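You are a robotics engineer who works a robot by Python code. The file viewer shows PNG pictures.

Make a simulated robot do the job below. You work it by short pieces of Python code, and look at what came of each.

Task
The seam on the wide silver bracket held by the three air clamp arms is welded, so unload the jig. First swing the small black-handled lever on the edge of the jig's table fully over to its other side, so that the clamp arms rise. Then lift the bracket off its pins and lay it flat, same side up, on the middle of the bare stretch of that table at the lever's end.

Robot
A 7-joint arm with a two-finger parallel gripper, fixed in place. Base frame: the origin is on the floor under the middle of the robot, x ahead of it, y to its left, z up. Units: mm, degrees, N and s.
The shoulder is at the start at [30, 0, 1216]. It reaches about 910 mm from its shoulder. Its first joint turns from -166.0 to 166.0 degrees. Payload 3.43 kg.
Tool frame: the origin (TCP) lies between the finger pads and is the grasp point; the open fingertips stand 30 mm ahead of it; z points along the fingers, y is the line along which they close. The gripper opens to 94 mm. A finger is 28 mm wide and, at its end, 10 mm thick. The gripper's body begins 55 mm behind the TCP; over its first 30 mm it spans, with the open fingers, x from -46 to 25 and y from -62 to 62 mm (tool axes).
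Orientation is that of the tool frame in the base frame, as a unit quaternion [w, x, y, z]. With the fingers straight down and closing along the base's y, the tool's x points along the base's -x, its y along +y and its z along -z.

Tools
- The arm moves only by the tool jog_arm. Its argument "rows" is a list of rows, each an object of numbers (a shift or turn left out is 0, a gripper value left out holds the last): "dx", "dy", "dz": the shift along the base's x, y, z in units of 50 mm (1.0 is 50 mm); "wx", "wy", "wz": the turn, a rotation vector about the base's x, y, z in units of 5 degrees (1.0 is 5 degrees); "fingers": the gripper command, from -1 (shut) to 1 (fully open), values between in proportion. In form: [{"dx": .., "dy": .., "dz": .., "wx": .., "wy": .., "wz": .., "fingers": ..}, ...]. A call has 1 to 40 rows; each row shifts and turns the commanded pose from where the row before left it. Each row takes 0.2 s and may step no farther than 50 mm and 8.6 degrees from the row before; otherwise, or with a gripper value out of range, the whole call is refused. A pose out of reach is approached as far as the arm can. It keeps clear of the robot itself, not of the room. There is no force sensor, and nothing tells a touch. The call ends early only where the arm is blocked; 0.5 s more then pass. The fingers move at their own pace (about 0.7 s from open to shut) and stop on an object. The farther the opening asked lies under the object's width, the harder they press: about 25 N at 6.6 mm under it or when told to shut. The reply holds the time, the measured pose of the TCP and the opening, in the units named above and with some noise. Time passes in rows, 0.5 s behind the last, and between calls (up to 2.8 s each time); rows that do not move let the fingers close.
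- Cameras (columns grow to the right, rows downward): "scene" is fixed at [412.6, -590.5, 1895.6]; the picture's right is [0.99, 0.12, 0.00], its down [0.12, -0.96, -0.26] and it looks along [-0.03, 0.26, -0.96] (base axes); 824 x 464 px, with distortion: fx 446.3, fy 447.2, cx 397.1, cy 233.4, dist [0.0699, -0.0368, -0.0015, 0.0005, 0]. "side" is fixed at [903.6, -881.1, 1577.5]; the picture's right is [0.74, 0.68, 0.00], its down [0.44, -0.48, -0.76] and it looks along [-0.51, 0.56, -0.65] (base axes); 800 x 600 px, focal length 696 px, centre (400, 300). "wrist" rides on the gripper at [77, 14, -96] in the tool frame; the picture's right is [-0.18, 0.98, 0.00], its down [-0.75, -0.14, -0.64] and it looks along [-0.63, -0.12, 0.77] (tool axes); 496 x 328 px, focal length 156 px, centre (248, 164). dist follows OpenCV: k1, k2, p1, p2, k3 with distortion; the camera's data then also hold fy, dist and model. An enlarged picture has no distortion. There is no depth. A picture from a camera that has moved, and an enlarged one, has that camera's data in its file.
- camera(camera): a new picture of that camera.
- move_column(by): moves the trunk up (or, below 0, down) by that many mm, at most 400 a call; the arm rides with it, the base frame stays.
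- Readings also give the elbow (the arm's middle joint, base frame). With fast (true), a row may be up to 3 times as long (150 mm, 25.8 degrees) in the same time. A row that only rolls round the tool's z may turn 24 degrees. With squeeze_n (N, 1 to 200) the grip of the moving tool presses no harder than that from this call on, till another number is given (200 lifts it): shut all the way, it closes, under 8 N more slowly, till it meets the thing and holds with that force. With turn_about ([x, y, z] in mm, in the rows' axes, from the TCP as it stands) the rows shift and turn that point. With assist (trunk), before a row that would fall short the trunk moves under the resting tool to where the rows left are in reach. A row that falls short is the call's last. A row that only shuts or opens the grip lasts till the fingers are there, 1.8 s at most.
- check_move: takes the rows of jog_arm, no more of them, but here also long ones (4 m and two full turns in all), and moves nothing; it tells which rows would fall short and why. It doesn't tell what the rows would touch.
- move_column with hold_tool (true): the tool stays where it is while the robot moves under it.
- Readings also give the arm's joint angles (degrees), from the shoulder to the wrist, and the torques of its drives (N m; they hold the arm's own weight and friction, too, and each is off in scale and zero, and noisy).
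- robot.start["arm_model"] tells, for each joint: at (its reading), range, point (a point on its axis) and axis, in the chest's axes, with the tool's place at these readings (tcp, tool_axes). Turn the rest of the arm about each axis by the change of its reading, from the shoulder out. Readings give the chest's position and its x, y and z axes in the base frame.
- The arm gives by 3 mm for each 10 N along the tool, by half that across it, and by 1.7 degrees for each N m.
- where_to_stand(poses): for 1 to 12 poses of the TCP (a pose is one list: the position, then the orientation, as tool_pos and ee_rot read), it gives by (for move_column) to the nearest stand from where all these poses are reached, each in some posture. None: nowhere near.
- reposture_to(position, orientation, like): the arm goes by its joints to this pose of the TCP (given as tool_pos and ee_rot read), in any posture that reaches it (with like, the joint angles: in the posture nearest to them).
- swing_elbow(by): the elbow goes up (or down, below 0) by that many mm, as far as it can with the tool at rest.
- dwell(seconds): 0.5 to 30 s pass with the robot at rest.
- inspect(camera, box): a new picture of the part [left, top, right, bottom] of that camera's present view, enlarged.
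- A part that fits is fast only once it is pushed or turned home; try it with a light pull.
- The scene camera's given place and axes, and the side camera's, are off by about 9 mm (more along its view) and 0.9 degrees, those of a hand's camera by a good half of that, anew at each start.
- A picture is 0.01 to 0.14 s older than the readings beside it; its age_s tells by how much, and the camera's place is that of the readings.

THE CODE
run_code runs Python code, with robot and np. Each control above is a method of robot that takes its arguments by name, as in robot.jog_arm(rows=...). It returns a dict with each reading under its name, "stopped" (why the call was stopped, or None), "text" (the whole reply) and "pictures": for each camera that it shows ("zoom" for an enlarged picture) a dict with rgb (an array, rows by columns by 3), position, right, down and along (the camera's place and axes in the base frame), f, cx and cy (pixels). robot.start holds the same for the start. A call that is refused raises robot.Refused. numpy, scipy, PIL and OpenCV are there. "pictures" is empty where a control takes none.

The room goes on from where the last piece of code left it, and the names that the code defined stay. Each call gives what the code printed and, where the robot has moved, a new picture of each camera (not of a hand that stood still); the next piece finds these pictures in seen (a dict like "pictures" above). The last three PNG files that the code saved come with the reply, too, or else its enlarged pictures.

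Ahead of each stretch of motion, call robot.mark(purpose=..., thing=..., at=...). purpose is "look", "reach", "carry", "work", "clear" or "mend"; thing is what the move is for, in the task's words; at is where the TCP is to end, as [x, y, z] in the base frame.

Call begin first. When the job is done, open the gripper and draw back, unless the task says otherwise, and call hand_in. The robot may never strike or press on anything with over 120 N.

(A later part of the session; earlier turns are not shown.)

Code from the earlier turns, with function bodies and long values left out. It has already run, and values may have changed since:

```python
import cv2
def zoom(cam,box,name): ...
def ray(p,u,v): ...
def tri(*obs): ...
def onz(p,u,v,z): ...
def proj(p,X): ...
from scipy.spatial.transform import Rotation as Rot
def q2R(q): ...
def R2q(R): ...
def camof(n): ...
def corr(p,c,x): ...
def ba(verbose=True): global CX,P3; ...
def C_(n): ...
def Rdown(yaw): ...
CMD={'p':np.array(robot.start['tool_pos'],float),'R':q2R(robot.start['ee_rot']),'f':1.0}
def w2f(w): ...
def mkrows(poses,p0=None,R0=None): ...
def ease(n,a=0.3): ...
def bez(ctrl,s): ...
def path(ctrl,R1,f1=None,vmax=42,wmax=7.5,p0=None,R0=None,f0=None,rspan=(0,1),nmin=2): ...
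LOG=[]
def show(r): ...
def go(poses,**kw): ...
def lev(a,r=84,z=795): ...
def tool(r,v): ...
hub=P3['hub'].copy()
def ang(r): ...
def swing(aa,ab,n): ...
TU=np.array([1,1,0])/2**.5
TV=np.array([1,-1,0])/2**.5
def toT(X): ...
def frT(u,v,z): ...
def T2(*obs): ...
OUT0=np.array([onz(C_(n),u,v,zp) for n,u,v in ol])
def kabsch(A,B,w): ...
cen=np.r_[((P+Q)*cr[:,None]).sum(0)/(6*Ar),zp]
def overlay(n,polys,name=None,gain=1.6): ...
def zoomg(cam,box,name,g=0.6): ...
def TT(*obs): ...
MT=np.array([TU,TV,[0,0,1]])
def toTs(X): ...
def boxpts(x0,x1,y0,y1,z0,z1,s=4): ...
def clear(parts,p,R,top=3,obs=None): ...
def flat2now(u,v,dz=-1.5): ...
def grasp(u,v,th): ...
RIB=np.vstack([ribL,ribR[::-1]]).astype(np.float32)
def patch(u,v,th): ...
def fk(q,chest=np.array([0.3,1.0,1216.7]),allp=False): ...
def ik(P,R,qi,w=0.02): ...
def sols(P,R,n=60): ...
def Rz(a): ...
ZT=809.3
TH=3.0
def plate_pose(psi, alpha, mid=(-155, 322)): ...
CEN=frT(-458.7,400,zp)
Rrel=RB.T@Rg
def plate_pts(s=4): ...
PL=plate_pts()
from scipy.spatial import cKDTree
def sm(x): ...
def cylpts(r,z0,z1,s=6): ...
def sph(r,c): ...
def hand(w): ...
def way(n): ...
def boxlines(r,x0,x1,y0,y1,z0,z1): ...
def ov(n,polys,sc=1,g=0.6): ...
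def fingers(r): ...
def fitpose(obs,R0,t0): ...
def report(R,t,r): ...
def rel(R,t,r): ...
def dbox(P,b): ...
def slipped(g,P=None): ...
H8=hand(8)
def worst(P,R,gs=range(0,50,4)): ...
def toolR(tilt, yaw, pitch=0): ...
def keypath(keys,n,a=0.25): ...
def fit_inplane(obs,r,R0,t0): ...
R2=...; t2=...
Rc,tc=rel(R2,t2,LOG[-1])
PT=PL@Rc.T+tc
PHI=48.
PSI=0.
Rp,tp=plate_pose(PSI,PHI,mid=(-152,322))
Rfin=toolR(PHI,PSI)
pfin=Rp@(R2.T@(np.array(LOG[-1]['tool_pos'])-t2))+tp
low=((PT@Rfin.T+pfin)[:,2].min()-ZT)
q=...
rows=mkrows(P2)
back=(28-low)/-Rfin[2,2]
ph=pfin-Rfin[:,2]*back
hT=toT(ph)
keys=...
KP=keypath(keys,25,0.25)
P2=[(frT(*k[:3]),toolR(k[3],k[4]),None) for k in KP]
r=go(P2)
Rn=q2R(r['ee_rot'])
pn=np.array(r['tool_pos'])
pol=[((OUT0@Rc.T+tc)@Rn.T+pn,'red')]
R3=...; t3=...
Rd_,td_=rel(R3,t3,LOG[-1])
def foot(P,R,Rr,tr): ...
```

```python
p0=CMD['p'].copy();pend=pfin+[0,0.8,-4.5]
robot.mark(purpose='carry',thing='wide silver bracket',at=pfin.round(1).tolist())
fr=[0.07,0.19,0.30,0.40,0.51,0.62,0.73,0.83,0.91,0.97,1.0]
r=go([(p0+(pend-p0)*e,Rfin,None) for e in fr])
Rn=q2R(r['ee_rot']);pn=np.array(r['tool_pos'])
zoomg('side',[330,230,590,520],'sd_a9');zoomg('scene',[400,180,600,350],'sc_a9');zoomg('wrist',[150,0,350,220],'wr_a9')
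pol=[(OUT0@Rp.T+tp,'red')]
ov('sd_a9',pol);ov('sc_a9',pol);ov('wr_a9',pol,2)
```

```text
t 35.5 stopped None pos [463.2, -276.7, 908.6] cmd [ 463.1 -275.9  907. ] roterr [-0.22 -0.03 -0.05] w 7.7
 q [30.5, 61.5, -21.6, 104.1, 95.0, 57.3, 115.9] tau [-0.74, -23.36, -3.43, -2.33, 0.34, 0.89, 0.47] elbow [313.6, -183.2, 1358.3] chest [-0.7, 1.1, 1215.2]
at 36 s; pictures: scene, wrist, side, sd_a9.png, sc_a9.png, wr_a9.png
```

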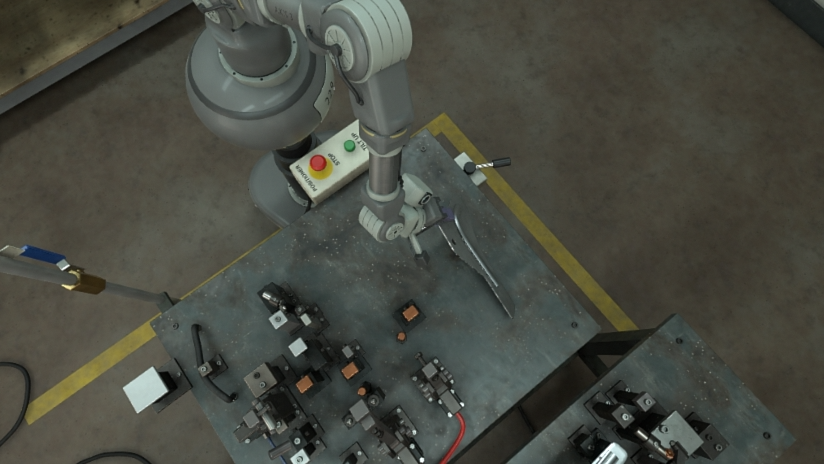

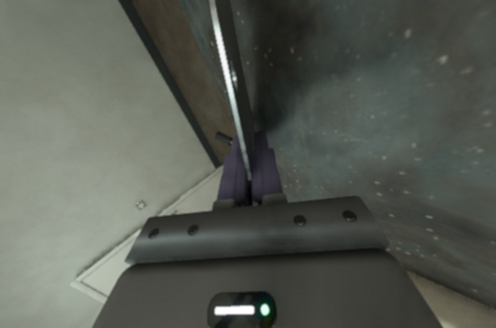

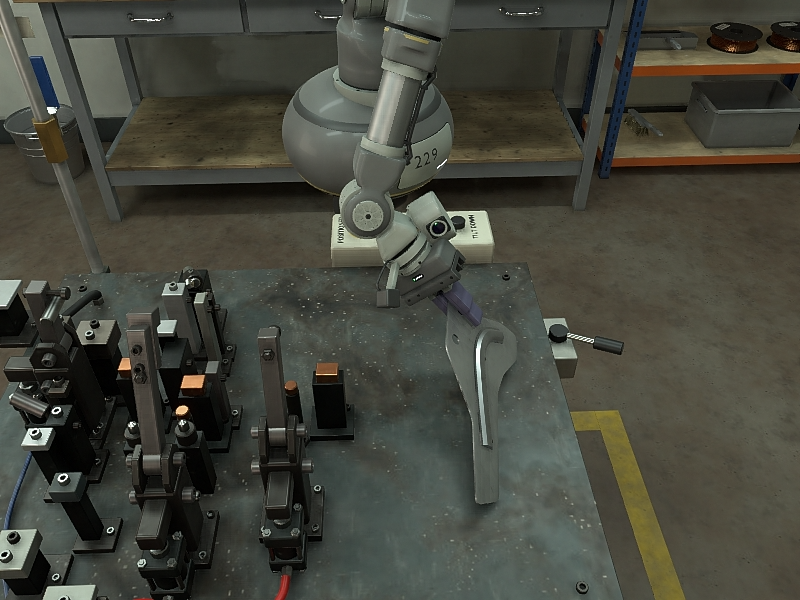

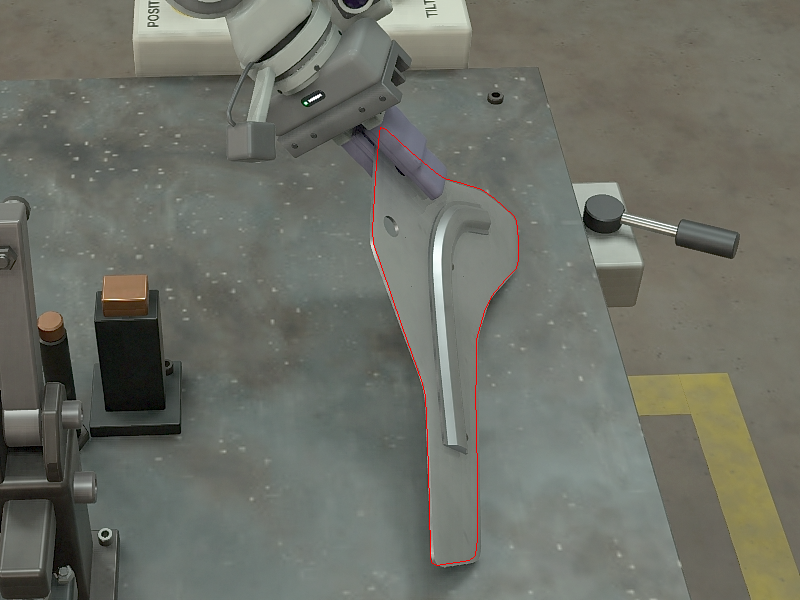

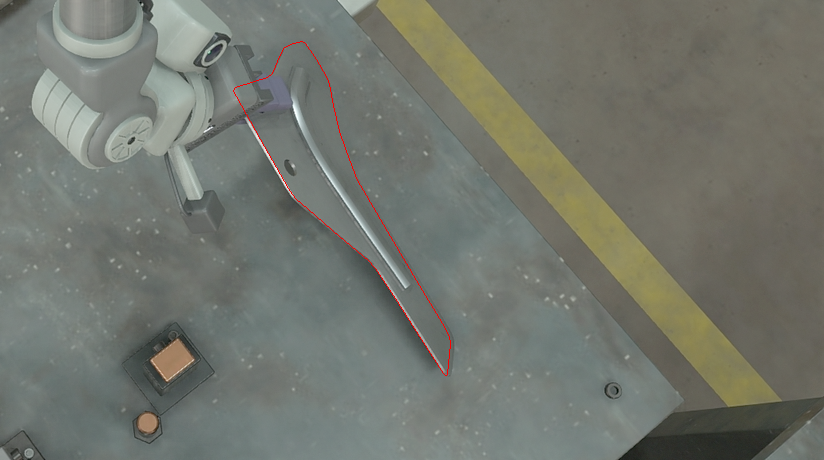

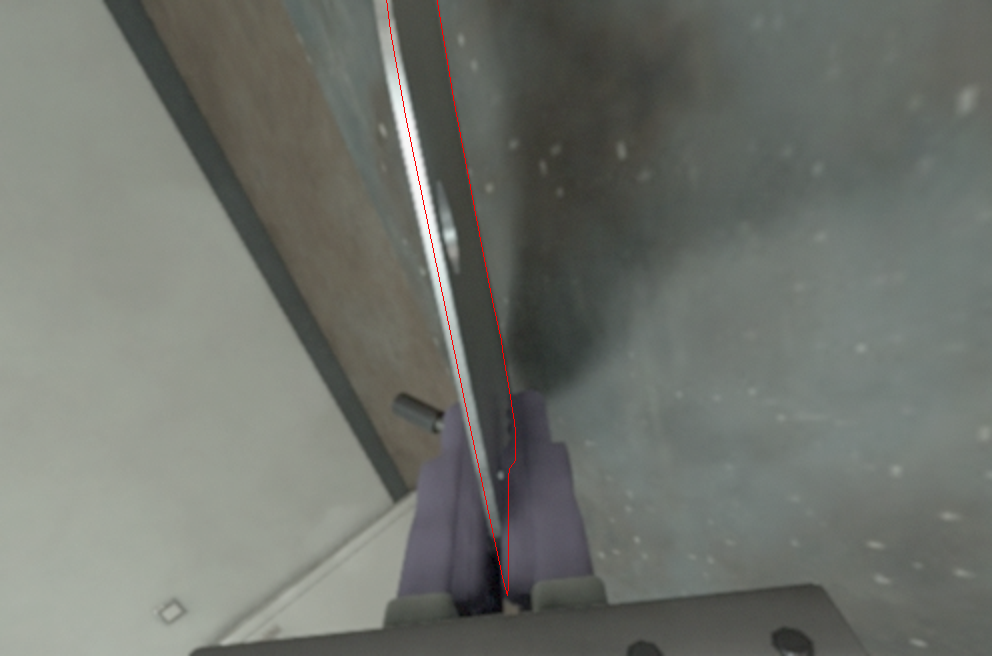

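```python
dn=np.r_[Rfin[:2,2],0];dn/=np.linalg.norm(dn);axf=np.cross(dn,[0,0,1])
ob=(OUT0-[0,0,TH])@Rp.T+tp;f=ob[np.argmin(ob[:,2])].copy();f[2]=ZT
pc=CMD['p'].copy()
E0=pc+[0,0,1.6]+Rfin@np.array([11,1.5,-28.5])
s0=(f-E0)@dn;h0=E0[2]-ZT;L=np.hypot(s0,h0);al0=np.degrees(np.arctan2(h0,s0));print(L,al0)
def Eat(al): return E0+dn*(s0-L*np.cos(np.radians(al)))+np.array([0,0,L*np.sin(np.radians(al))-h0])
WO=62.
def tcp(al,w=WO): return Eat(al)-Rfin@np.array([11,w/2-2.3,-28.5])-[0,0,1.6]
al1=al0-np.degrees((WO-7.6)/2/L)
ale=np.degrees(np.arcsin((51.7+3.2)/L));print(al1,ale)
seq=[(pc,Rfin,w2f(14)),(pc,Rfin,w2f(26)),(pc,Rfin,w2f(42)),(pc,Rfin,w2f(WO))]
for e in ease(9,0.35): seq.append((tcp(al1+(ale-al1)*e),Rfin,None))
for P,_,_ in seq: print(toT(P).round(1),round((P+Rfin@np.array([0,WO/2+10,30]))[2]-ZT,1))
print(clear(hand(WO),seq[-1][0]-dn*75,Rfin))
robot.mark(purpose='carry',thing='wide silver bracket',at=(seq[-1][0]-dn*55).round(1).tolist())
r=go(seq)
zoomg('side',[330,250,590,540],'sd_b9');zoomg('scene',[380,180,600,350],'sc_b9');zoomg('wrist',[150,0,400,220],'wr_b9')
Rq,tq=plate_pose(PSI,ale,mid=(-152,322))
pol=[(OUT0@Rq.T+tq,'red')]
ov('sd_b9',pol);ov('sc_b9',pol);ov('wr_b9',pol,2)
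```

```text
159.3589974236497 48.52400394424275
38.744542301341134 20.151593013238273
[-147.2  230.7  907. ] 47.9
[-147.2  230.7  907. ] 47.9
[-147.2  230.7  907. ] 47.9
[-147.2  230.7  907. ] 47.9
[-147.3  230.9  903.6] 44.6
[-150.1  230.2  899.8] 40.8
[-154.   229.1  894. ] 34.9
[-158.   228.   887.4] 28.4
[-161.6  227.   880.8] 21.7
[-164.9  226.1  873.9] 14.9
[-167.7  225.4  867.4] 8.3
[-169.5  224.9  862.9] 3.9
[-170.3  224.7  860.7] 1.6
[(51.1, 'cam', 'cuR'), (90.7, 'cam', 'rodR'), (95.9, 'wrist', 'dark')]
t 39.7 stopped None pos [442.8, -289.0, 862.4] cmd [ 442.5 -287.9  860.7] roterr [ 0.33 -0.31 -0.15] w 61.6
 q [34.4, 68.1, -20.3, 101.0, 96.6, 58.4, 111.0] tau [-0.96, -23.38, -3.6, -1.31, 0.13, 0.93, 0.05] elbow [311.8, -209.4, 1318.0] chest [-0.7, 1.0, 1215.2]
at 40 s; pictures: scene, wrist, side, sd_b9.png, sc_b9.png, wr_b9.png
```

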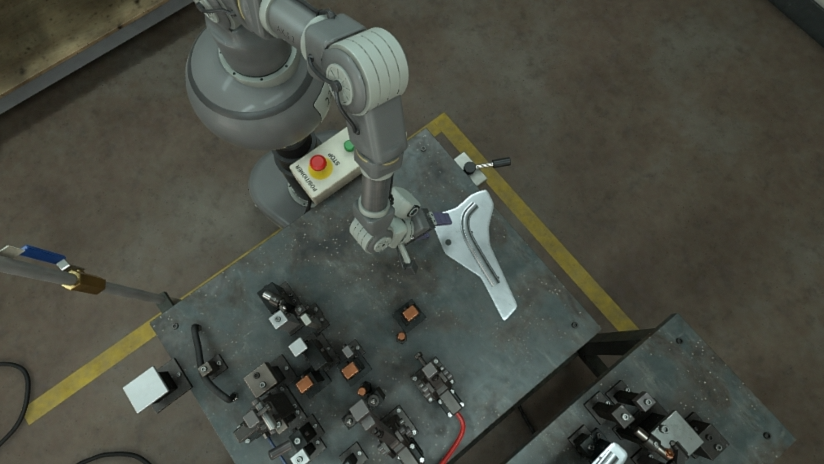

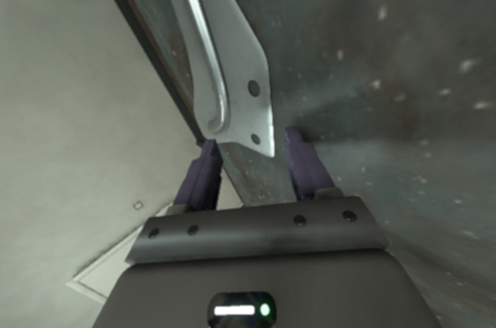

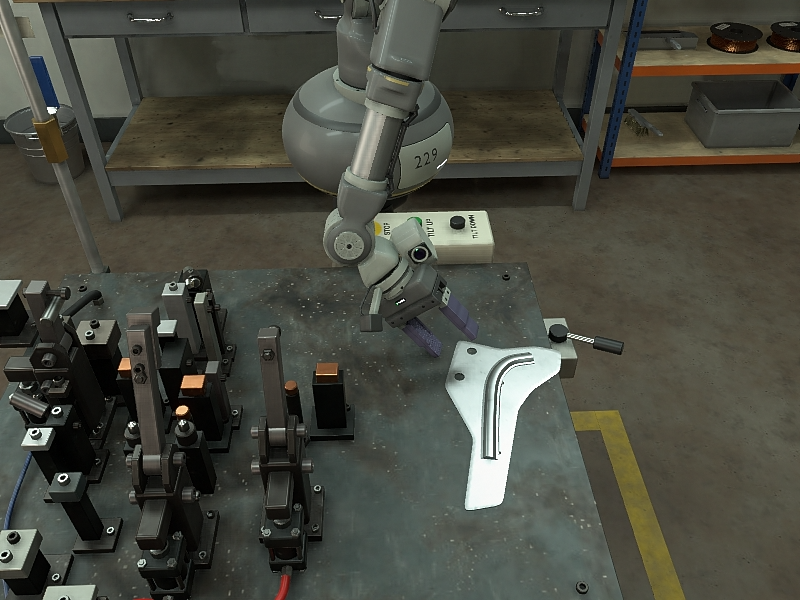

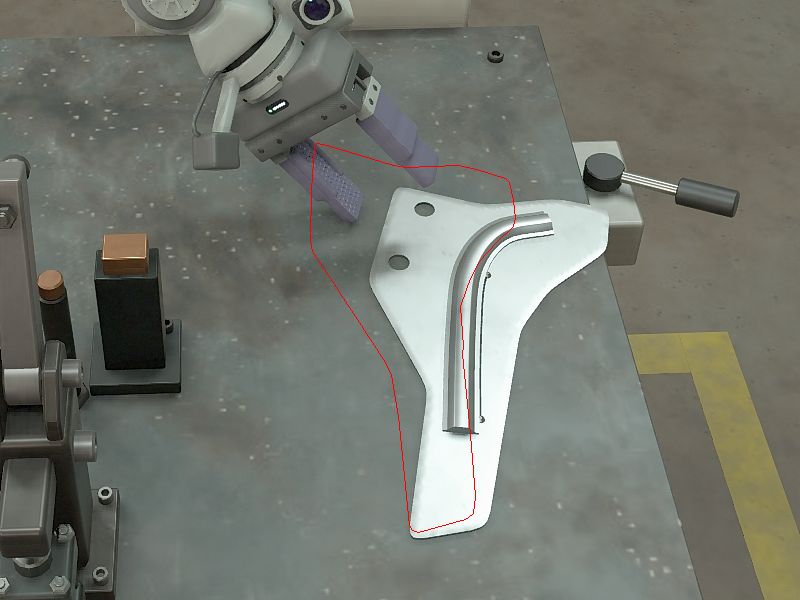

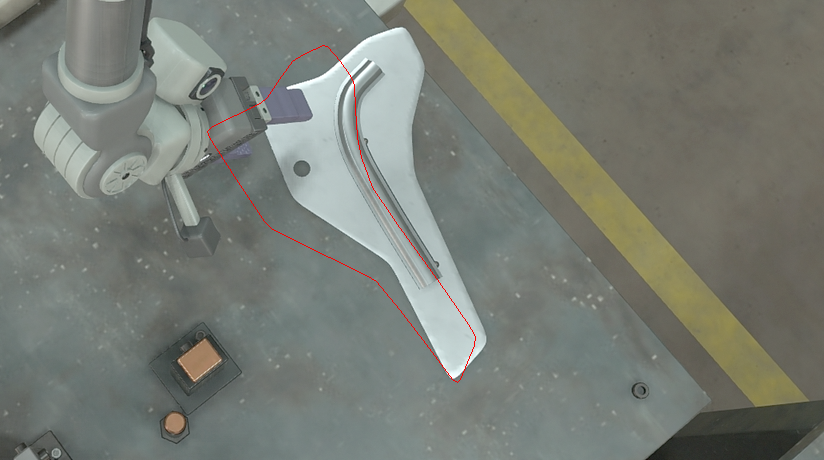

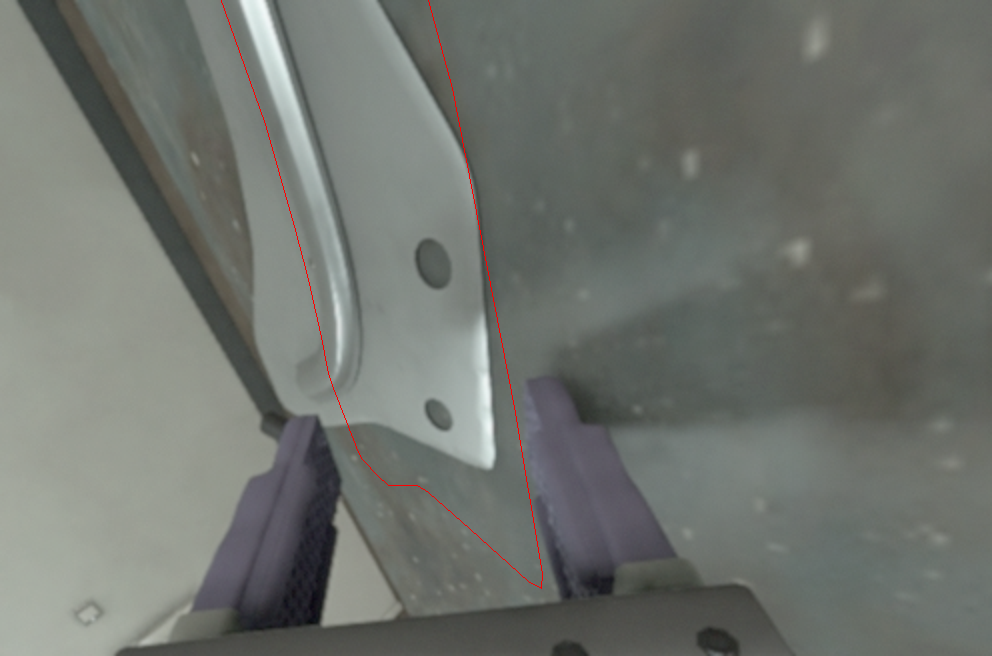

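```python
print('hole2',T2(('sc_b9',301.5,169),('sd_b9',399,262),('wr_b9',434/2,263/2))[1:],'hole1',T2(('sd_b9',424.5,209.5),('wr_b9',439/2,414/2))[1:],'tack1',T2(('sc_b9',366,141),('sd_b9',489,275))[1:],'tack2',T2(('sc_b9',437,264),('sd_b9',482,420))[1:])
Rf_,tf_=plate_pose(PSI,0,mid=(-110,330))
R4,t4=fitpose([('hole2','sc_b9',301.5,169,1),('hole2','sd_b9',399,262,1),('hole2','wr_b9',217,131.5,.7),('hole','sd_b9',424.5,209.5,1),('hole','wr_b9',219.5,207,.7),('tack1','sc_b9',366,141,1),('tack1','sd_b9',489,275,1),('tack2','sc_b9',437,264,1),('tack2','sd_b9',482,420,1),('tail','sc_b9',454,379,.5),('tail','sd_b9',412,537,.5)],Rf_,tf_)
o4=toTs(OUT0@R4.T+t4);print(o4.round(0).tolist());print('COM',toT(R4@cen+t4),'CEN',toT(R4@CEN+t4),'bbox mid',(o4.min(0)+o4.max(0))/2,'tilt',np.degrees(np.arccos(R4[2,2])))
ev4=MT@(R4@TV);print('long axis angle from v',np.degrees(np.arctan2(ev4[0],ev4[1])))
```

```text
hole2 (array([-150. ,  273.5,  811.1]), [0.7, 0.5, 0.6]) hole1 (array([-125. ,  219.8,  810.4]), [0.2, 0.2]) tack1 (array([-87.8, 290. , 813.2]), [0.2, 0.2]) tack2 (array([-110.9,  413.8,  812.5]), [0.2, 0.2])
res [-0.2 -0.5 -0.1  0.3 -1.3 -0.4  0.1  0.5 -0.8 -1.1 -0.4 -0.2 -0.6  0.
 -0.9 -0.2 -0.3 -0.6 -0.9 -0.7  0.9  0.6]
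[[8.0, 226.0, 814.0], [11.0, 230.0, 814.0], [8.0, 247.0, 814.0], [2.0, 264.0, 814.0], [-3.0, 272.0, 814.0], [-21.0, 285.0, 813.0], [-44.0, 303.0, 813.0], [-57.0, 317.0, 813.0], [-74.0, 340.0, 812.0], [-83.0, 372.0, 812.0], [-86.0, 377.0, 812.0], [-102.0, 437.0, 812.0], [-114.0, 478.0, 812.0], [-119.0, 489.0, 811.0], [-126.0, 493.0, 811.0], [-161.0, 498.0, 811.0], [-165.0, 496.0, 811.0], [-166.0, 493.0, 811.0], [-158.0, 461.0, 811.0], [-149.0, 421.0, 811.0], [-144.0, 391.0, 811.0], [-145.0, 381.0, 811.0], [-156.0, 346.0, 811.0], [-168.0, 308.0, 810.0], [-173.0, 293.0, 810.0], [-171.0, 284.0, 810.0], [-158.0, 240.0, 811.0], [-145.0, 202.0, 811.0], [-142.0, 198.0, 811.0], [-137.0, 198.0, 811.0], [-111.0, 207.0, 812.0], [-85.0, 216.0, 812.0], [-75.0, 218.0, 812.0], [-52.0, 216.0, 813.0], [-28.0, 214.0, 813.0], [-14.0, 218.0, 814.0]]
COM [-101.8400494  315.5205934  811.7833839] CEN [-106.72585504  327.86806364  811.68546554] bbox mid [-80.84811995 347.81294739 812.20384688] tilt 1.189635064697845
long axis angle from v -20.750016169518684
at 40 s; pictures: none, as the robot has not moved
```

```python
Rpu=toolR(82,12);WP=8.
corner_t=np.array([-14,WP/2+10,30])
def pushpose(u,v,h):
    P=frT(u,v,0)-Rpu@corner_t
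    lowz=min((Rpu@np.array([x,y,30]))[2] for x in (-14,14) for y in (WP/2+10,-WP/2-10))
    P[2]=ZT+h-lowz;return P
print(Rpu.round(3))
OF4=o4[:,:2].astype(np.float32)
for u in (-56,-45,-38):
    P=pushpose(u,316,0.5)
    print(u,[round(-cv2.pointPolygonTest(OF4,tuple(map(float,toT(P+Rpu@np.array([x,y,30]))[:2])),True),1) for x in (-14,14) for y in (14,-14)])
ps=pushpose(-38,316,4)
c=CMD['p'].copy()
P3_=path([c+[0,0,60],(c+ps)/2+[0,0,70],ps+[0,0,70],ps],Rpu,None,vmax=26,wmax=6,rspan=(0.1,0.85))
P3_=[(P,R,w2f(WO+(WP-WO)*sm((i-2)/5))) for i,(P,R,_) in enumerate(P3_)]
tree4=cKDTree(np.vstack([PL@R4.T+t4,PL@R4.T+t4+[0,0,7]*np.array([cv2.pointPolygonTest(RIB,tuple(map(float,x[:2])),False)>0 for x in toTs(PL)])[:,None]]))
q=np.array(LOG[-1]['joint angles'],float)
ext=[(pushpose(u,316,0.5),Rpu,None) for u in (-60,-90,-118)]
for i,(P,R,f_) in enumerate(P3_+ext):
    q,e=ik(P,R,q);w=WO+(WP-WO)*sm((i-4)/5);Hh=hand(w)
    print(toT(P).round(0),q.round(0),round(e,1),round(min(tree4.query(v@R.T+P)[0].min() for v in Hh.values()),1),round(min((v@R.T+P)[:,2].min() for v in Hh.values())-ZT,1))
print(robot.check_move(rows=mkrows(P3_+ext))['text'])
```

```text
[[ 0.66  -0.745  0.101]
 [-0.751 -0.653  0.096]
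 [-0.006 -0.139 -0.99 ]]
-56 [0.1, 21.7, 15.0, 38.6]
-45 [8.3, 28.4, 24.0, 47.4]
-38 [13.5, 32.7, 29.7, 52.6]
[-170.  225.  868.] [ 34.  68. -21. 101.  97.  58. 111.] 0.0 24.0 8.9
[-166.  228.  881.] [ 33.  66. -21. 102.  96.  58. 113.] 0.0 31.1 22.4
[-155.  236.  897.] [ 30.  63. -23. 101.  92.  55. 118.] 0.0 40.4 38.6
[-136.  250.  907.] [ 25.  62. -25.  98.  88.  52. 126.] 0.0 50.1 50.1
[-116.  265.  911.] [ 20.  63. -28.  94.  83.  50. 134.] 0.0 55.7 55.9
[-96. 280. 911.] [ 16.  65. -31.  88.  77.  50. 143.] 0.0 52.0 59.0
[-76. 295. 907.] [ 12.  69. -34.  82.  72.  51. 152.] 0.0 51.3 59.4
[-57. 310. 899.] [  9.  73. -37.  74.  67.  53. 161.] 0.0 50.3 54.7
[-41. 322. 884.] [  8.  78. -41.  64.  63.  56. 169.] 0.0 40.6 42.5
[-32. 329. 866.] [  8.  82. -42.  58.  63.  57. 172.] 0.0 25.4 25.2
[-30. 331. 852.] [  7.  86. -46.  56.  67.  59. 172.] 0.0 16.2 11.3
[-29. 331. 845.] [  7.  87. -47.  55.  69.  59. 172.] 0.0 13.8 4.0
[-51. 331. 842.] [  8.  87. -47.  57.  69.  58. 169.] 0.0 1.1 0.5
[-81. 331. 842.] [ 10.  86. -46.  60.  70.  58. 164.] 0.0 0.7 0.5
[-109.  331.  842.] [ 12.  85. -46.  63.  70.  58. 160.] 0.0 0.4 0.5
every row is in reach
at 40 s; pictures: scene, wrist, side
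```

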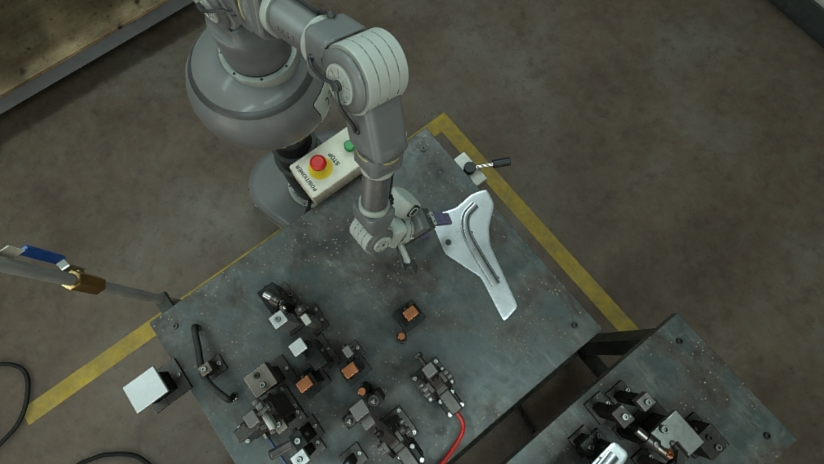

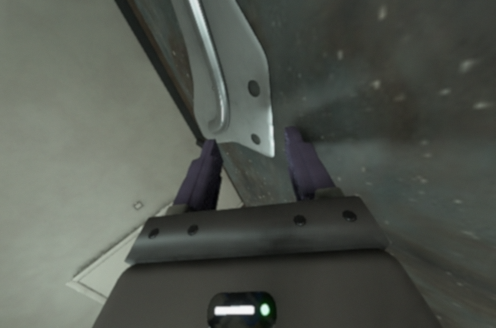

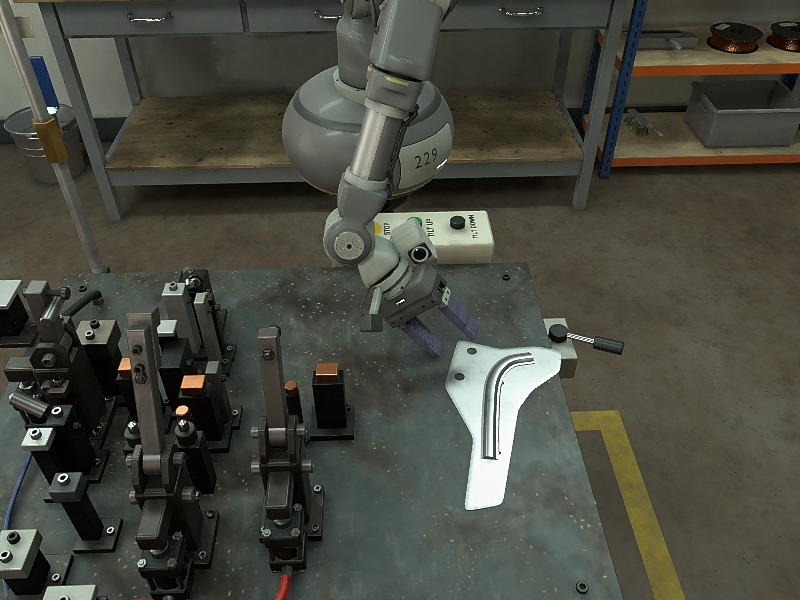

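```python
Rpu=toolR(81,30)
ps=pushpose(-40,316,3.5)
P3_=path([c+[0,0,55],(c+ps)/2+[0,0,55],ps+[0,0,60],ps],Rpu,None,vmax=26,wmax=6.5,rspan=(0.08,0.88))
P3_=[(P,R,w2f(WO+(WP-WO)*sm((i-1)/5))) for i,(P,R,_) in enumerate(P3_)]
q=np.array(LOG[-1]['joint angles'],float);ok=True
for i,(P,R,f_) in enumerate(P3_):
    q,e=ik(P,R,q);w=WO+(WP-WO)*sm((i-3)/5);Hh=hand(w)
    dp=min(tree4.query(v@R.T+P)[0].min() for v in Hh.values());dz=min((v@R.T+P)[:,2].min() for v in Hh.values())-ZT
    print(toT(P).round(0),q.round(0),round(e,1),round(dp,1),round(dz,1));ok&=(dp>8 and dz>2)
t=robot.check_move(rows=mkrows(P3_))['text'];print(t,ok)
if ok and t.startswith('every'):
    robot.mark(purpose='mend',thing='wide silver bracket',at=ps.round(1).tolist())
    r=go(P3_)
    zoomg('side',[470,330,590,450],'sd_c1');zoomg('wrist',[180,70,330,200],'wr_c1')
    pol=[(OUT0@R4.T+t4,'red')]+fingers(r)
    ov('sd_c1',pol);ov('wr_c1',pol,2)
    print('tip height',min(tool(r,[x,y,30])[2] for x in (-14,14) for y in (14,-14))-ZT)
```

```text
[-170.  225.  868.] [ 34.  68. -20. 101.  97.  58. 111.] 0.0 23.7 8.5
[-166.  228.  880.] [ 33.  66. -21. 102.  95.  58. 113.] 0.0 30.0 21.1
[-153.  237.  893.] [ 30.  64. -23. 100.  91.  56. 117.] 0.0 36.3 34.6
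[-135.  250.  900.] [ 25.  64. -25.  97.  86.  54. 123.] 0.0 42.9 42.9
[-116.  264.  903.] [ 21.  65. -27.  92.  81.  53. 129.] 0.0 47.6 48.0
[-96. 278. 902.] [ 17.  67. -30.  86.  76.  53. 135.] 0.0 44.3 51.7
[-77. 292. 898.] [ 14.  70. -33.  79.  71.  54. 141.] 0.0 44.1 52.4
[-58. 305. 892.] [ 11.  74. -36.  72.  66.  56. 147.] 0.0 45.5 48.6
[-42. 317. 880.] [ 10.  79. -38.  63.  62.  58. 152.] 0.0 36.4 38.4
[-31. 325. 865.] [ 10.  83. -40.  56.  60.  60. 156.] 0.0 22.7 23.3
[-28. 327. 852.] [ 10.  85. -40.  53.  60.  59. 157.] 0.0 14.3 10.4
[-28. 327. 845.] [ 11.  86. -40.  52.  60.  59. 157.] 0.0 12.1 3.5
every row is in reach True
t 42.5 stopped None pos [615.7, -260.2, 847.9] cmd [ 616.  -259.7  844.7] roterr [0.08 0.07 0.16] w 8.7
 q [11.3, 84.5, -37.4, 52.7, 57.5, 58.8, 157.8] tau [-0.97, -27.12, -4.87, -3.07, 0.17, 0.14, -0.03] elbow [382.6, -92.8, 1223.0] chest [-0.6, 1.1, 1215.7]
tip height 6.666310895645779
at 42 s; pictures: scene, wrist, side, sd_c1.png, wr_c1.png
```

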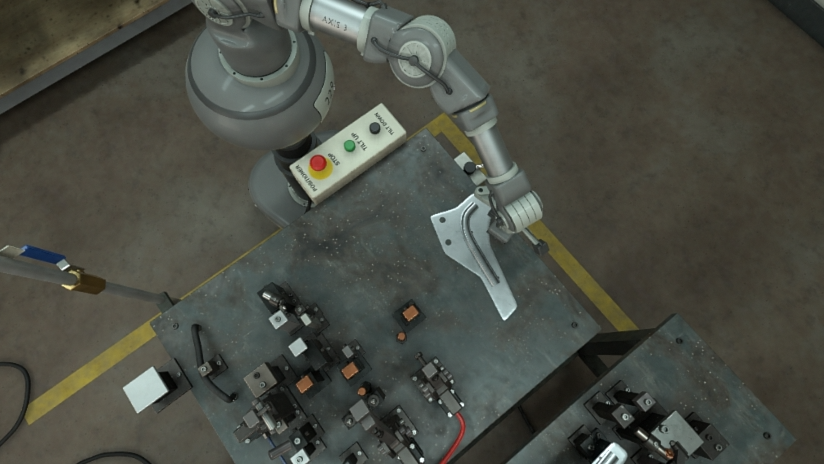

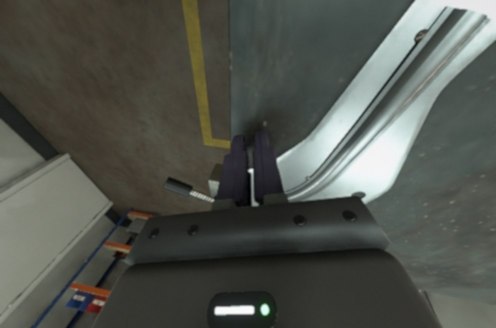

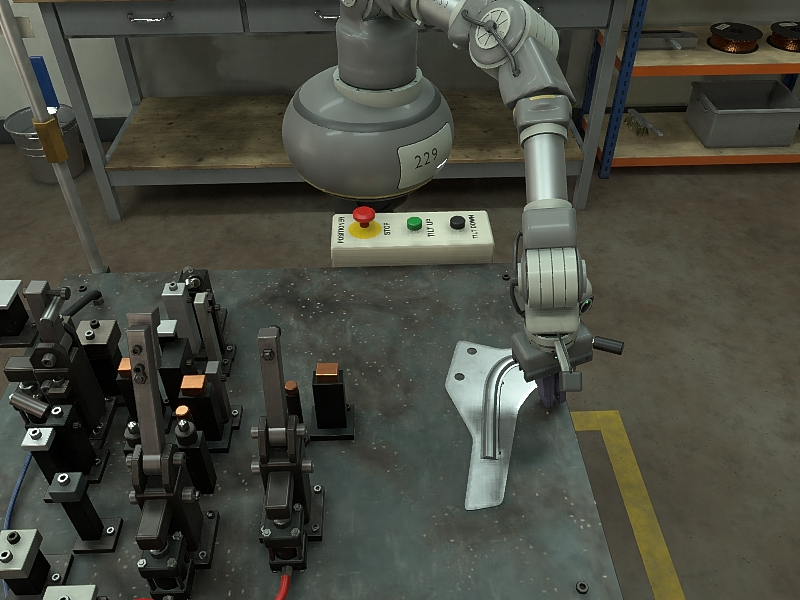

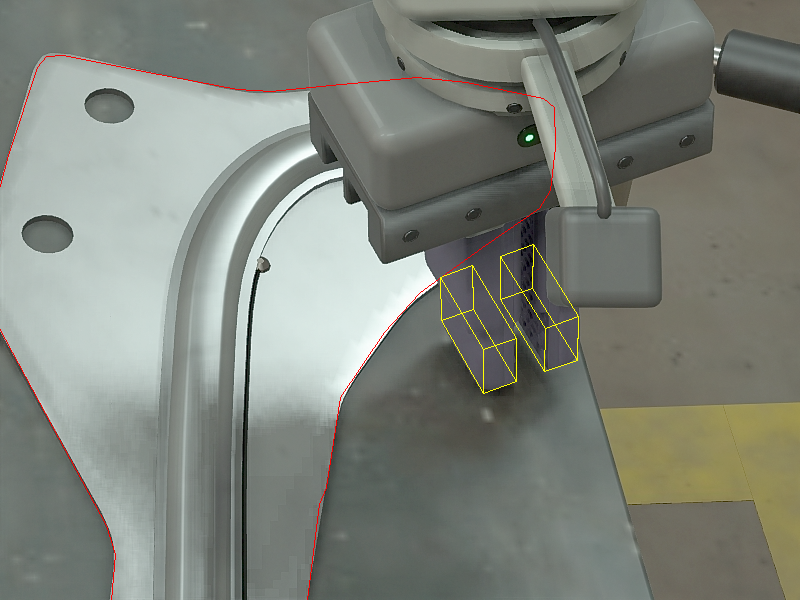

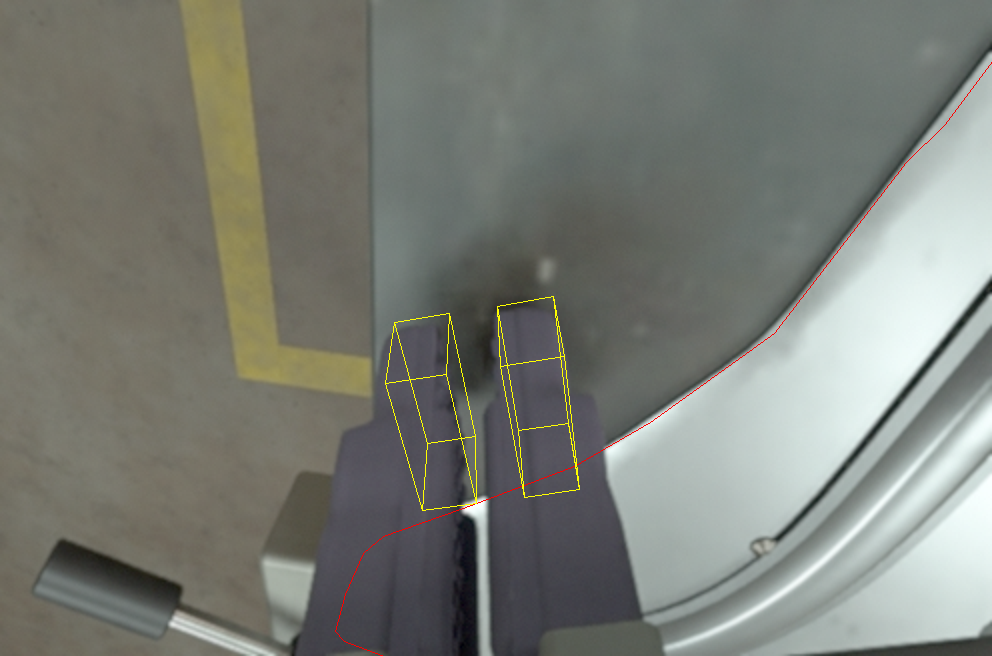

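```python
print('tack1',T2(('wr_c1',765/2,547/2),('sd_c1',264,264),('sc_b9',366,141))[1:])
p0=CMD['p'].copy();dz=np.array([0,0,-6.3])
us=[(0,.6),(3,1),(9,1),(16,1),(25,1),(35,1),(46,1),(56,1),(65,1),(72,1),(76,1)]
seq=[(p0-TU*a+dz*b,Rpu,None) for a,b in us]
robot.mark(purpose='mend',thing='wide silver bracket',at=seq[-1][0].round(1).tolist())
r=go(seq)
print('tip height',min(tool(r,[x,y,30])[2] for x in (-14,14) for y in (14,-14))-ZT)
zoomg('side',[330,270,590,540],'sd_c2');zoomg('wrist',[180,70,330,200],'wr_c2');zoomg('scene',[380,180,600,350],'sc_c2')
pol=[(OUT0@R4.T+t4-TU*60,'red')]+fingers(r)
ov('sd_c2',pol);ov('wr_c2',pol,2);ov('sc_c2',pol)
```

```text
tack1 (array([-88. , 290. , 814.3]), [0.5, 0.4, 0.2])
t 45.1 stopped None pos [563.6, -313.4, 841.8] cmd [ 562.3 -313.5  838.4] roterr [ 0.46 -0.28  0.12] w 8.1
 q [16.5, 82.0, -35.9, 60.1, 58.2, 56.1, 147.5] tau [1.0, -24.16, -6.27, -1.45, -0.64, -0.06, 0.01] elbow [371.7, -124.9, 1237.4] chest [-0.2, 0.3, 1214.8]
tip height 0.5098518225071302
at 45 s; pictures: scene, wrist, side, sd_c2.png, wr_c2.png, sc_c2.png
```

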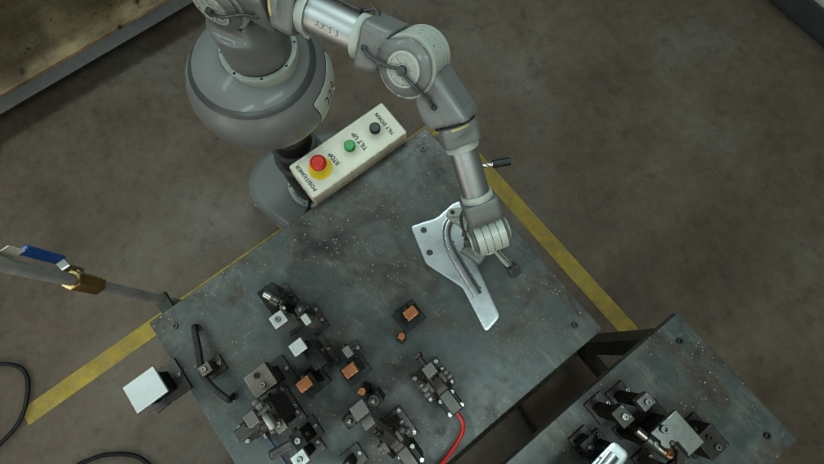

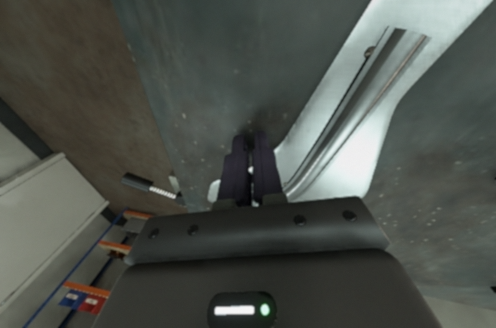

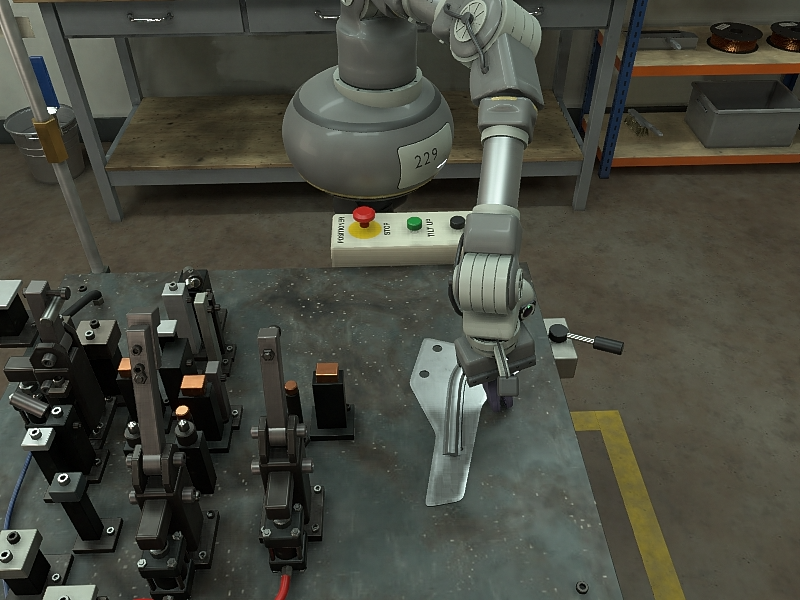

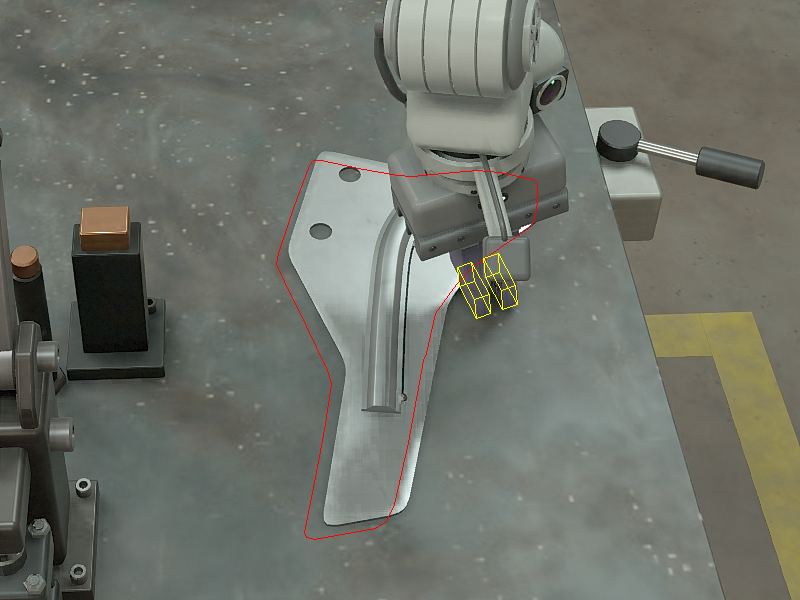

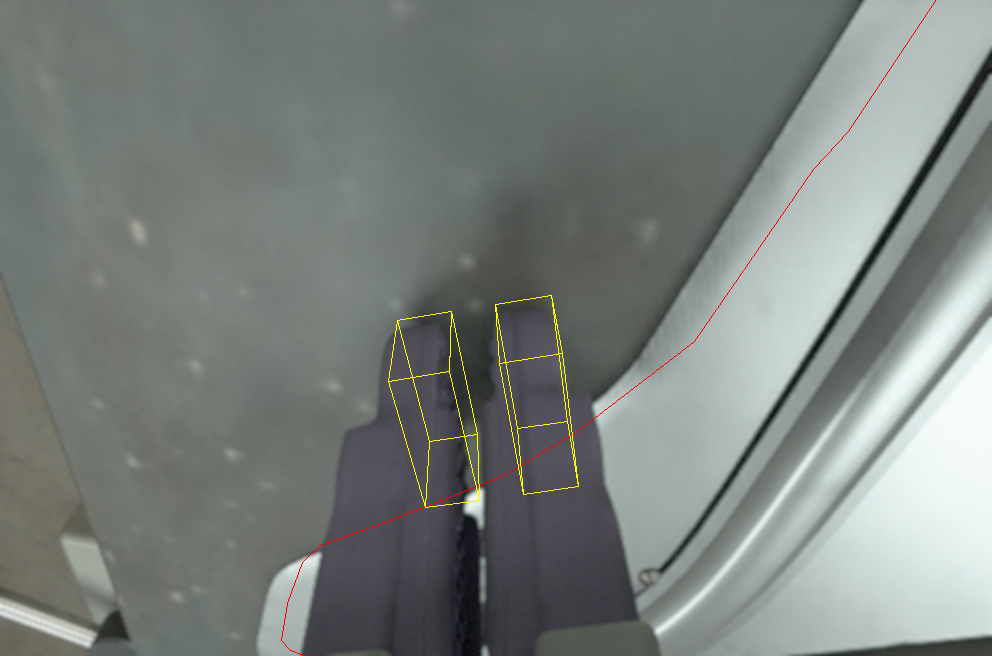

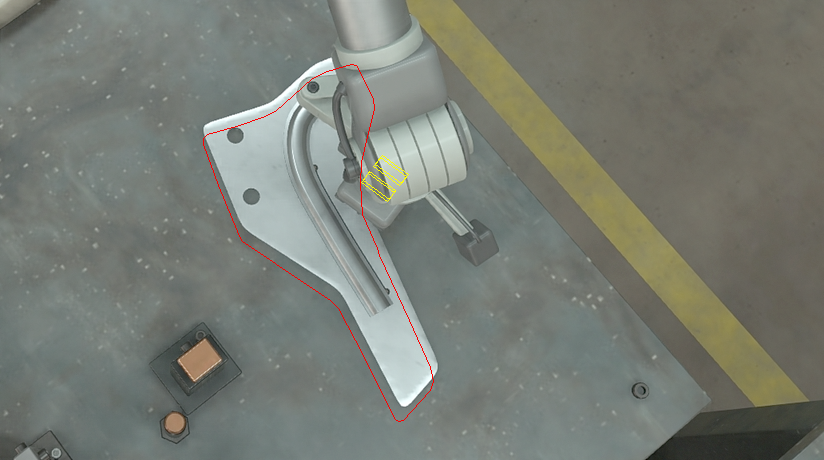

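```python
R5,t5=fitpose([('hole2','sc_c2',251,196,1),('hole2','sd_c2',320,231,1),('hole','sc_c2',235,135.5,1),('hole','sd_c2',349.5,174,1),('tack1','sc_c2',316,166,1),('tack2','sc_c2',388,291,1),('tack2','sd_c2',404,397,1),('tail','sc_c2',403,406,.5),('tail','sd_c2',326,523,.5)],R4,t4-TU*55)
o5=toTs(OUT0@R5.T+t5);print('COM',toT(R5@cen+t5),'bbox mid',(o5.min(0)+o5.max(0))/2,'range',o5.min(0),o5.max(0),'tilt',np.degrees(np.arccos(R5[2,2])))
```

```text
res [-0.   0.4  0.6 -0.5  0.2  0.   0.4  0.2 -0.4  1.1 -0.9 -0.2 -0.2 -0.6
  0.4 -0.1  0.7  0.7]
COM [-153.15003554  307.25245729  813.40591153] bbox mid [-132.96105029  340.23530586  814.06515046] range [-224.12072028  189.95714333  811.0160323 ] [-41.8013803  490.5134684  817.11426862] tilt 1.9229021279149714
at 45 s; pictures: none, as the robot has not moved
```

```python
p0=CMD['p'].copy()
pe=p0+TU*25-TV*60+[0,0,190]
seq=[(p0+TU*5+TV*3+[0,0,1.5],Rpu,None)]
rest=path([seq[0][0]+TU*8+[0,0,90],pe],Rpu,None,p0=seq[0][0],vmax=38)
seq+=[(P,R,w2f(8+(94-8)*sm((i-1)/3))) for i,(P,R,_) in enumerate(rest)]
t=robot.check_move(rows=mkrows(seq))['text'];print(t)
robot.mark(purpose='clear',thing='wide silver bracket',at=pe.round(1).tolist())
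r=go(seq)
zoomg('side',[380,310,580,530],'sd_e');zoomg('scene',[390,190,560,345],'sc_e');zoomg('side',[520,280,640,400],'sd_le')
```

```text
every row is in reach
t 47.2 stopped None pos [540.1, -254.7, 1031.3] cmd [ 537.5 -253.4 1028.4] roterr [-0.   -0.25 -0.12] w 94.0
 q [2.7, 56.9, -44.7, 84.4, 53.4, 62.1, 147.4] tau [-1.5, -23.4, -6.54, -3.88, 0.0, 0.24, 0.05] elbow [346.3, -41.8, 1391.7] chest [-0.3, 0.0, 1214.8]
at 47 s; pictures: scene, wrist, side, sd_e.png, sc_e.png, sd_le.png
```

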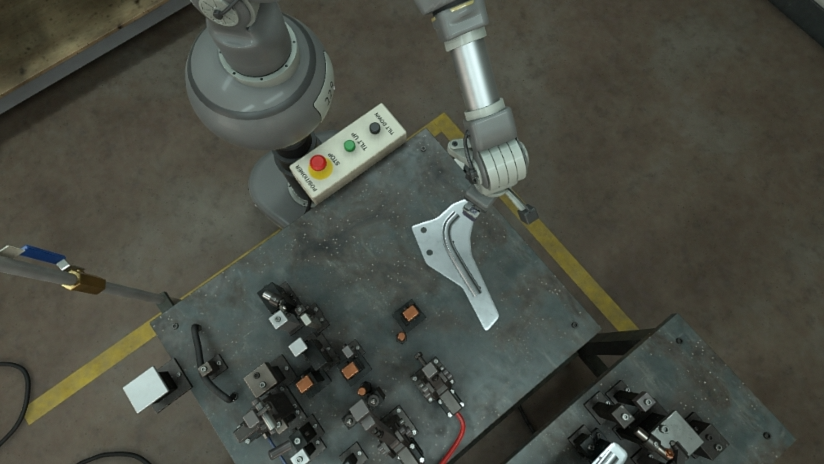

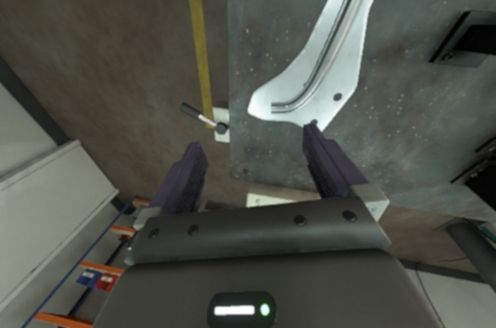

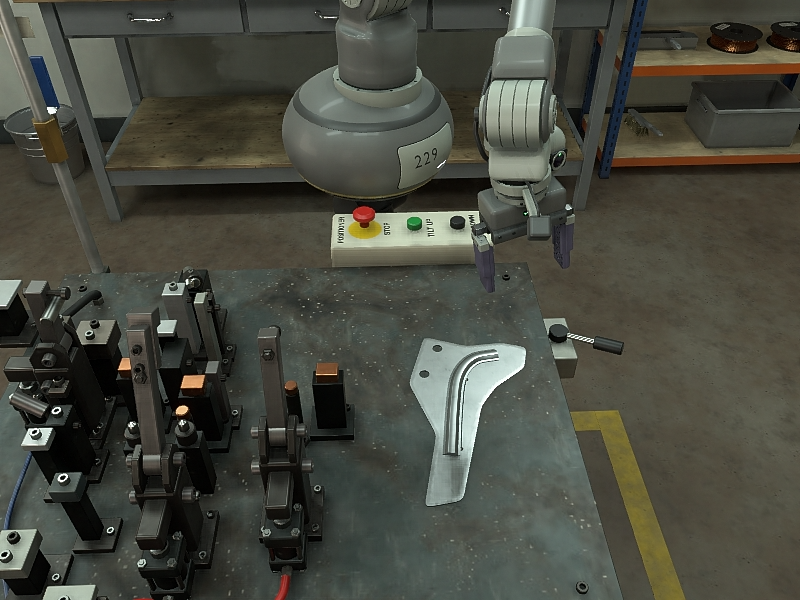

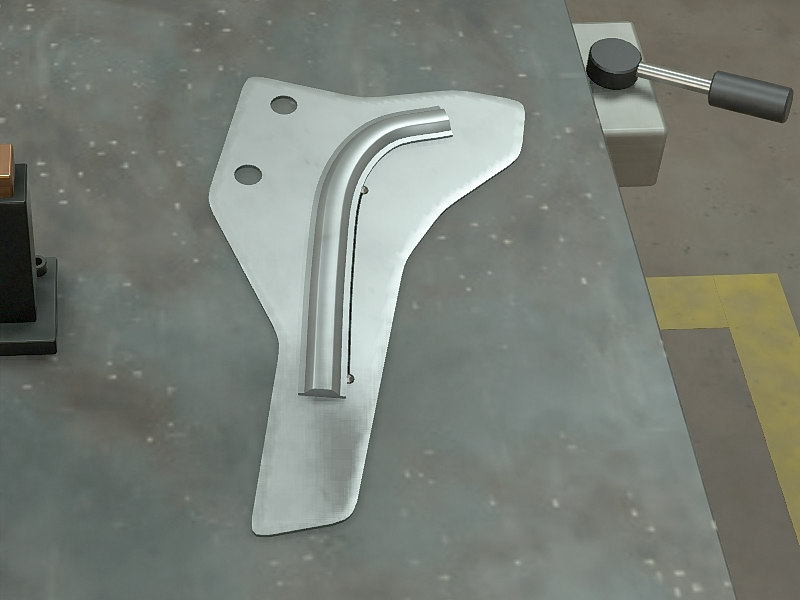

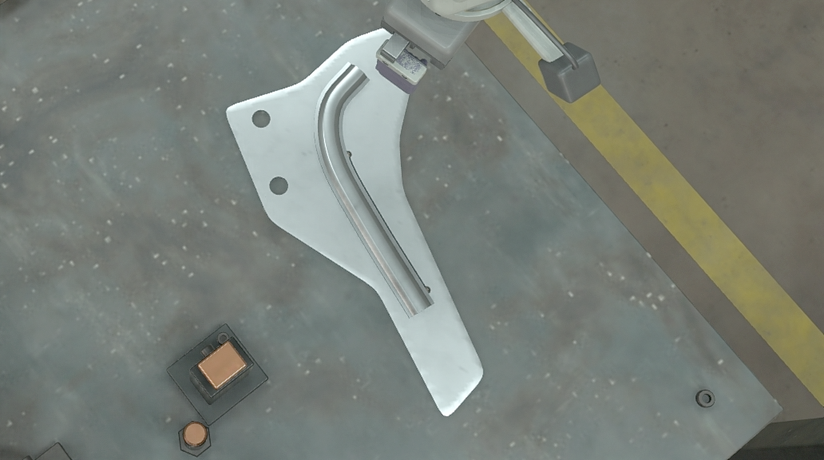

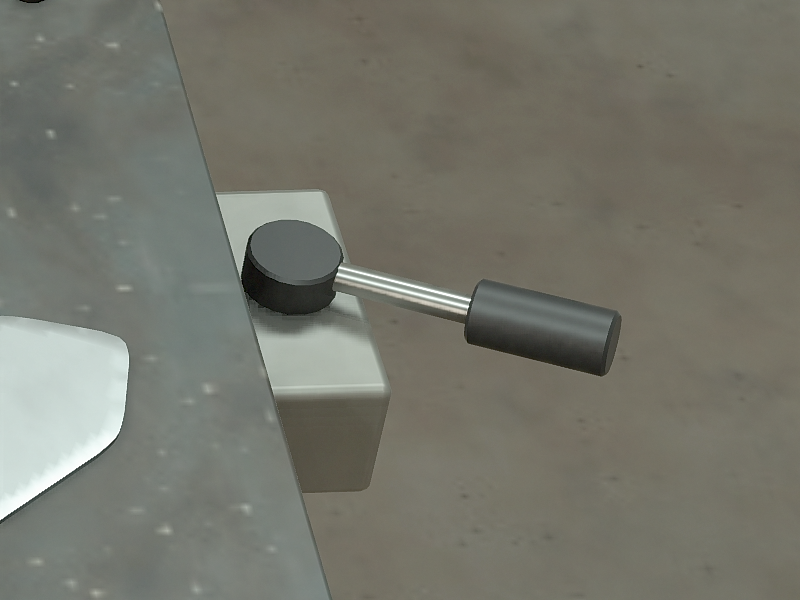

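```python
for k,a,b in [('hole',(261,119),(284,104.5)),('hole2',(279,186),(248,174.5)),('tack1',(349,154),(364,190)),('tack2',(427,290),(351,379)),('tail',(447,415),(255,533)),('corner',(228,110),(249,78))]:
    print(k,T2(('sc_e',)+a,('sd_e',)+b)[1:])
R6,t6=fitpose([('hole2','sc_e',279,186,1),('hole2','sd_e',248,174.5,1),('hole','sc_e',261,119,1),('hole','sd_e',284,104.5,1),('tack1','sc_e',349,154,1),('tack1','sd_e',364,190,1),('tack2','sc_e',427,290,1),('tack2','sd_e',351,379,1),('tail','sc_e',447,415,.5),('tail','sd_e',255,533,.5)],R5,t5)
print('COM',toT(R6@cen+t6),'tilt',np.degrees(np.arccos(R6[2,2])))
e=onz(C_('sd_le'),612,343,787.2)-hub;print('lever',np.degrees(np.arctan2(e[1],e[0])),np.hypot(*e[:2]))
```

```text
hole (array([-177.9,  213.7,  812.7]), [0.0, 0.0])
hole2 (array([-201.8,  267. ,  813.1]), [0.1, 0.1])
tack1 (array([-139.8,  281.1,  813.2]), [0.2, 0.2])
tack2 (array([-160.9,  405.2,  812.5]), [0.5, 0.5])
tail (array([-213. ,  489.2,  812.9]), [0.6, 0.6])
corner (array([-195.5,  191.1,  812.8]), [0.8, 0.8])
res [-0.5 -0.2 -0.  -0.8  0.1  0.3 -0.1  0.7  0.1  0.2  0.7  0.   0.5 -0.5
 -0.9 -0.2 -0.4  0.3  0.8  0.7]
COM [-153.13358013  307.49013952  812.46172707] tilt 0.4278621547455309
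lever 14.39264367211272 104.66119320454412
at 47 s; pictures: none, as the robot has not moved
```

Request:
hand_in()

```text
Handed in.
```

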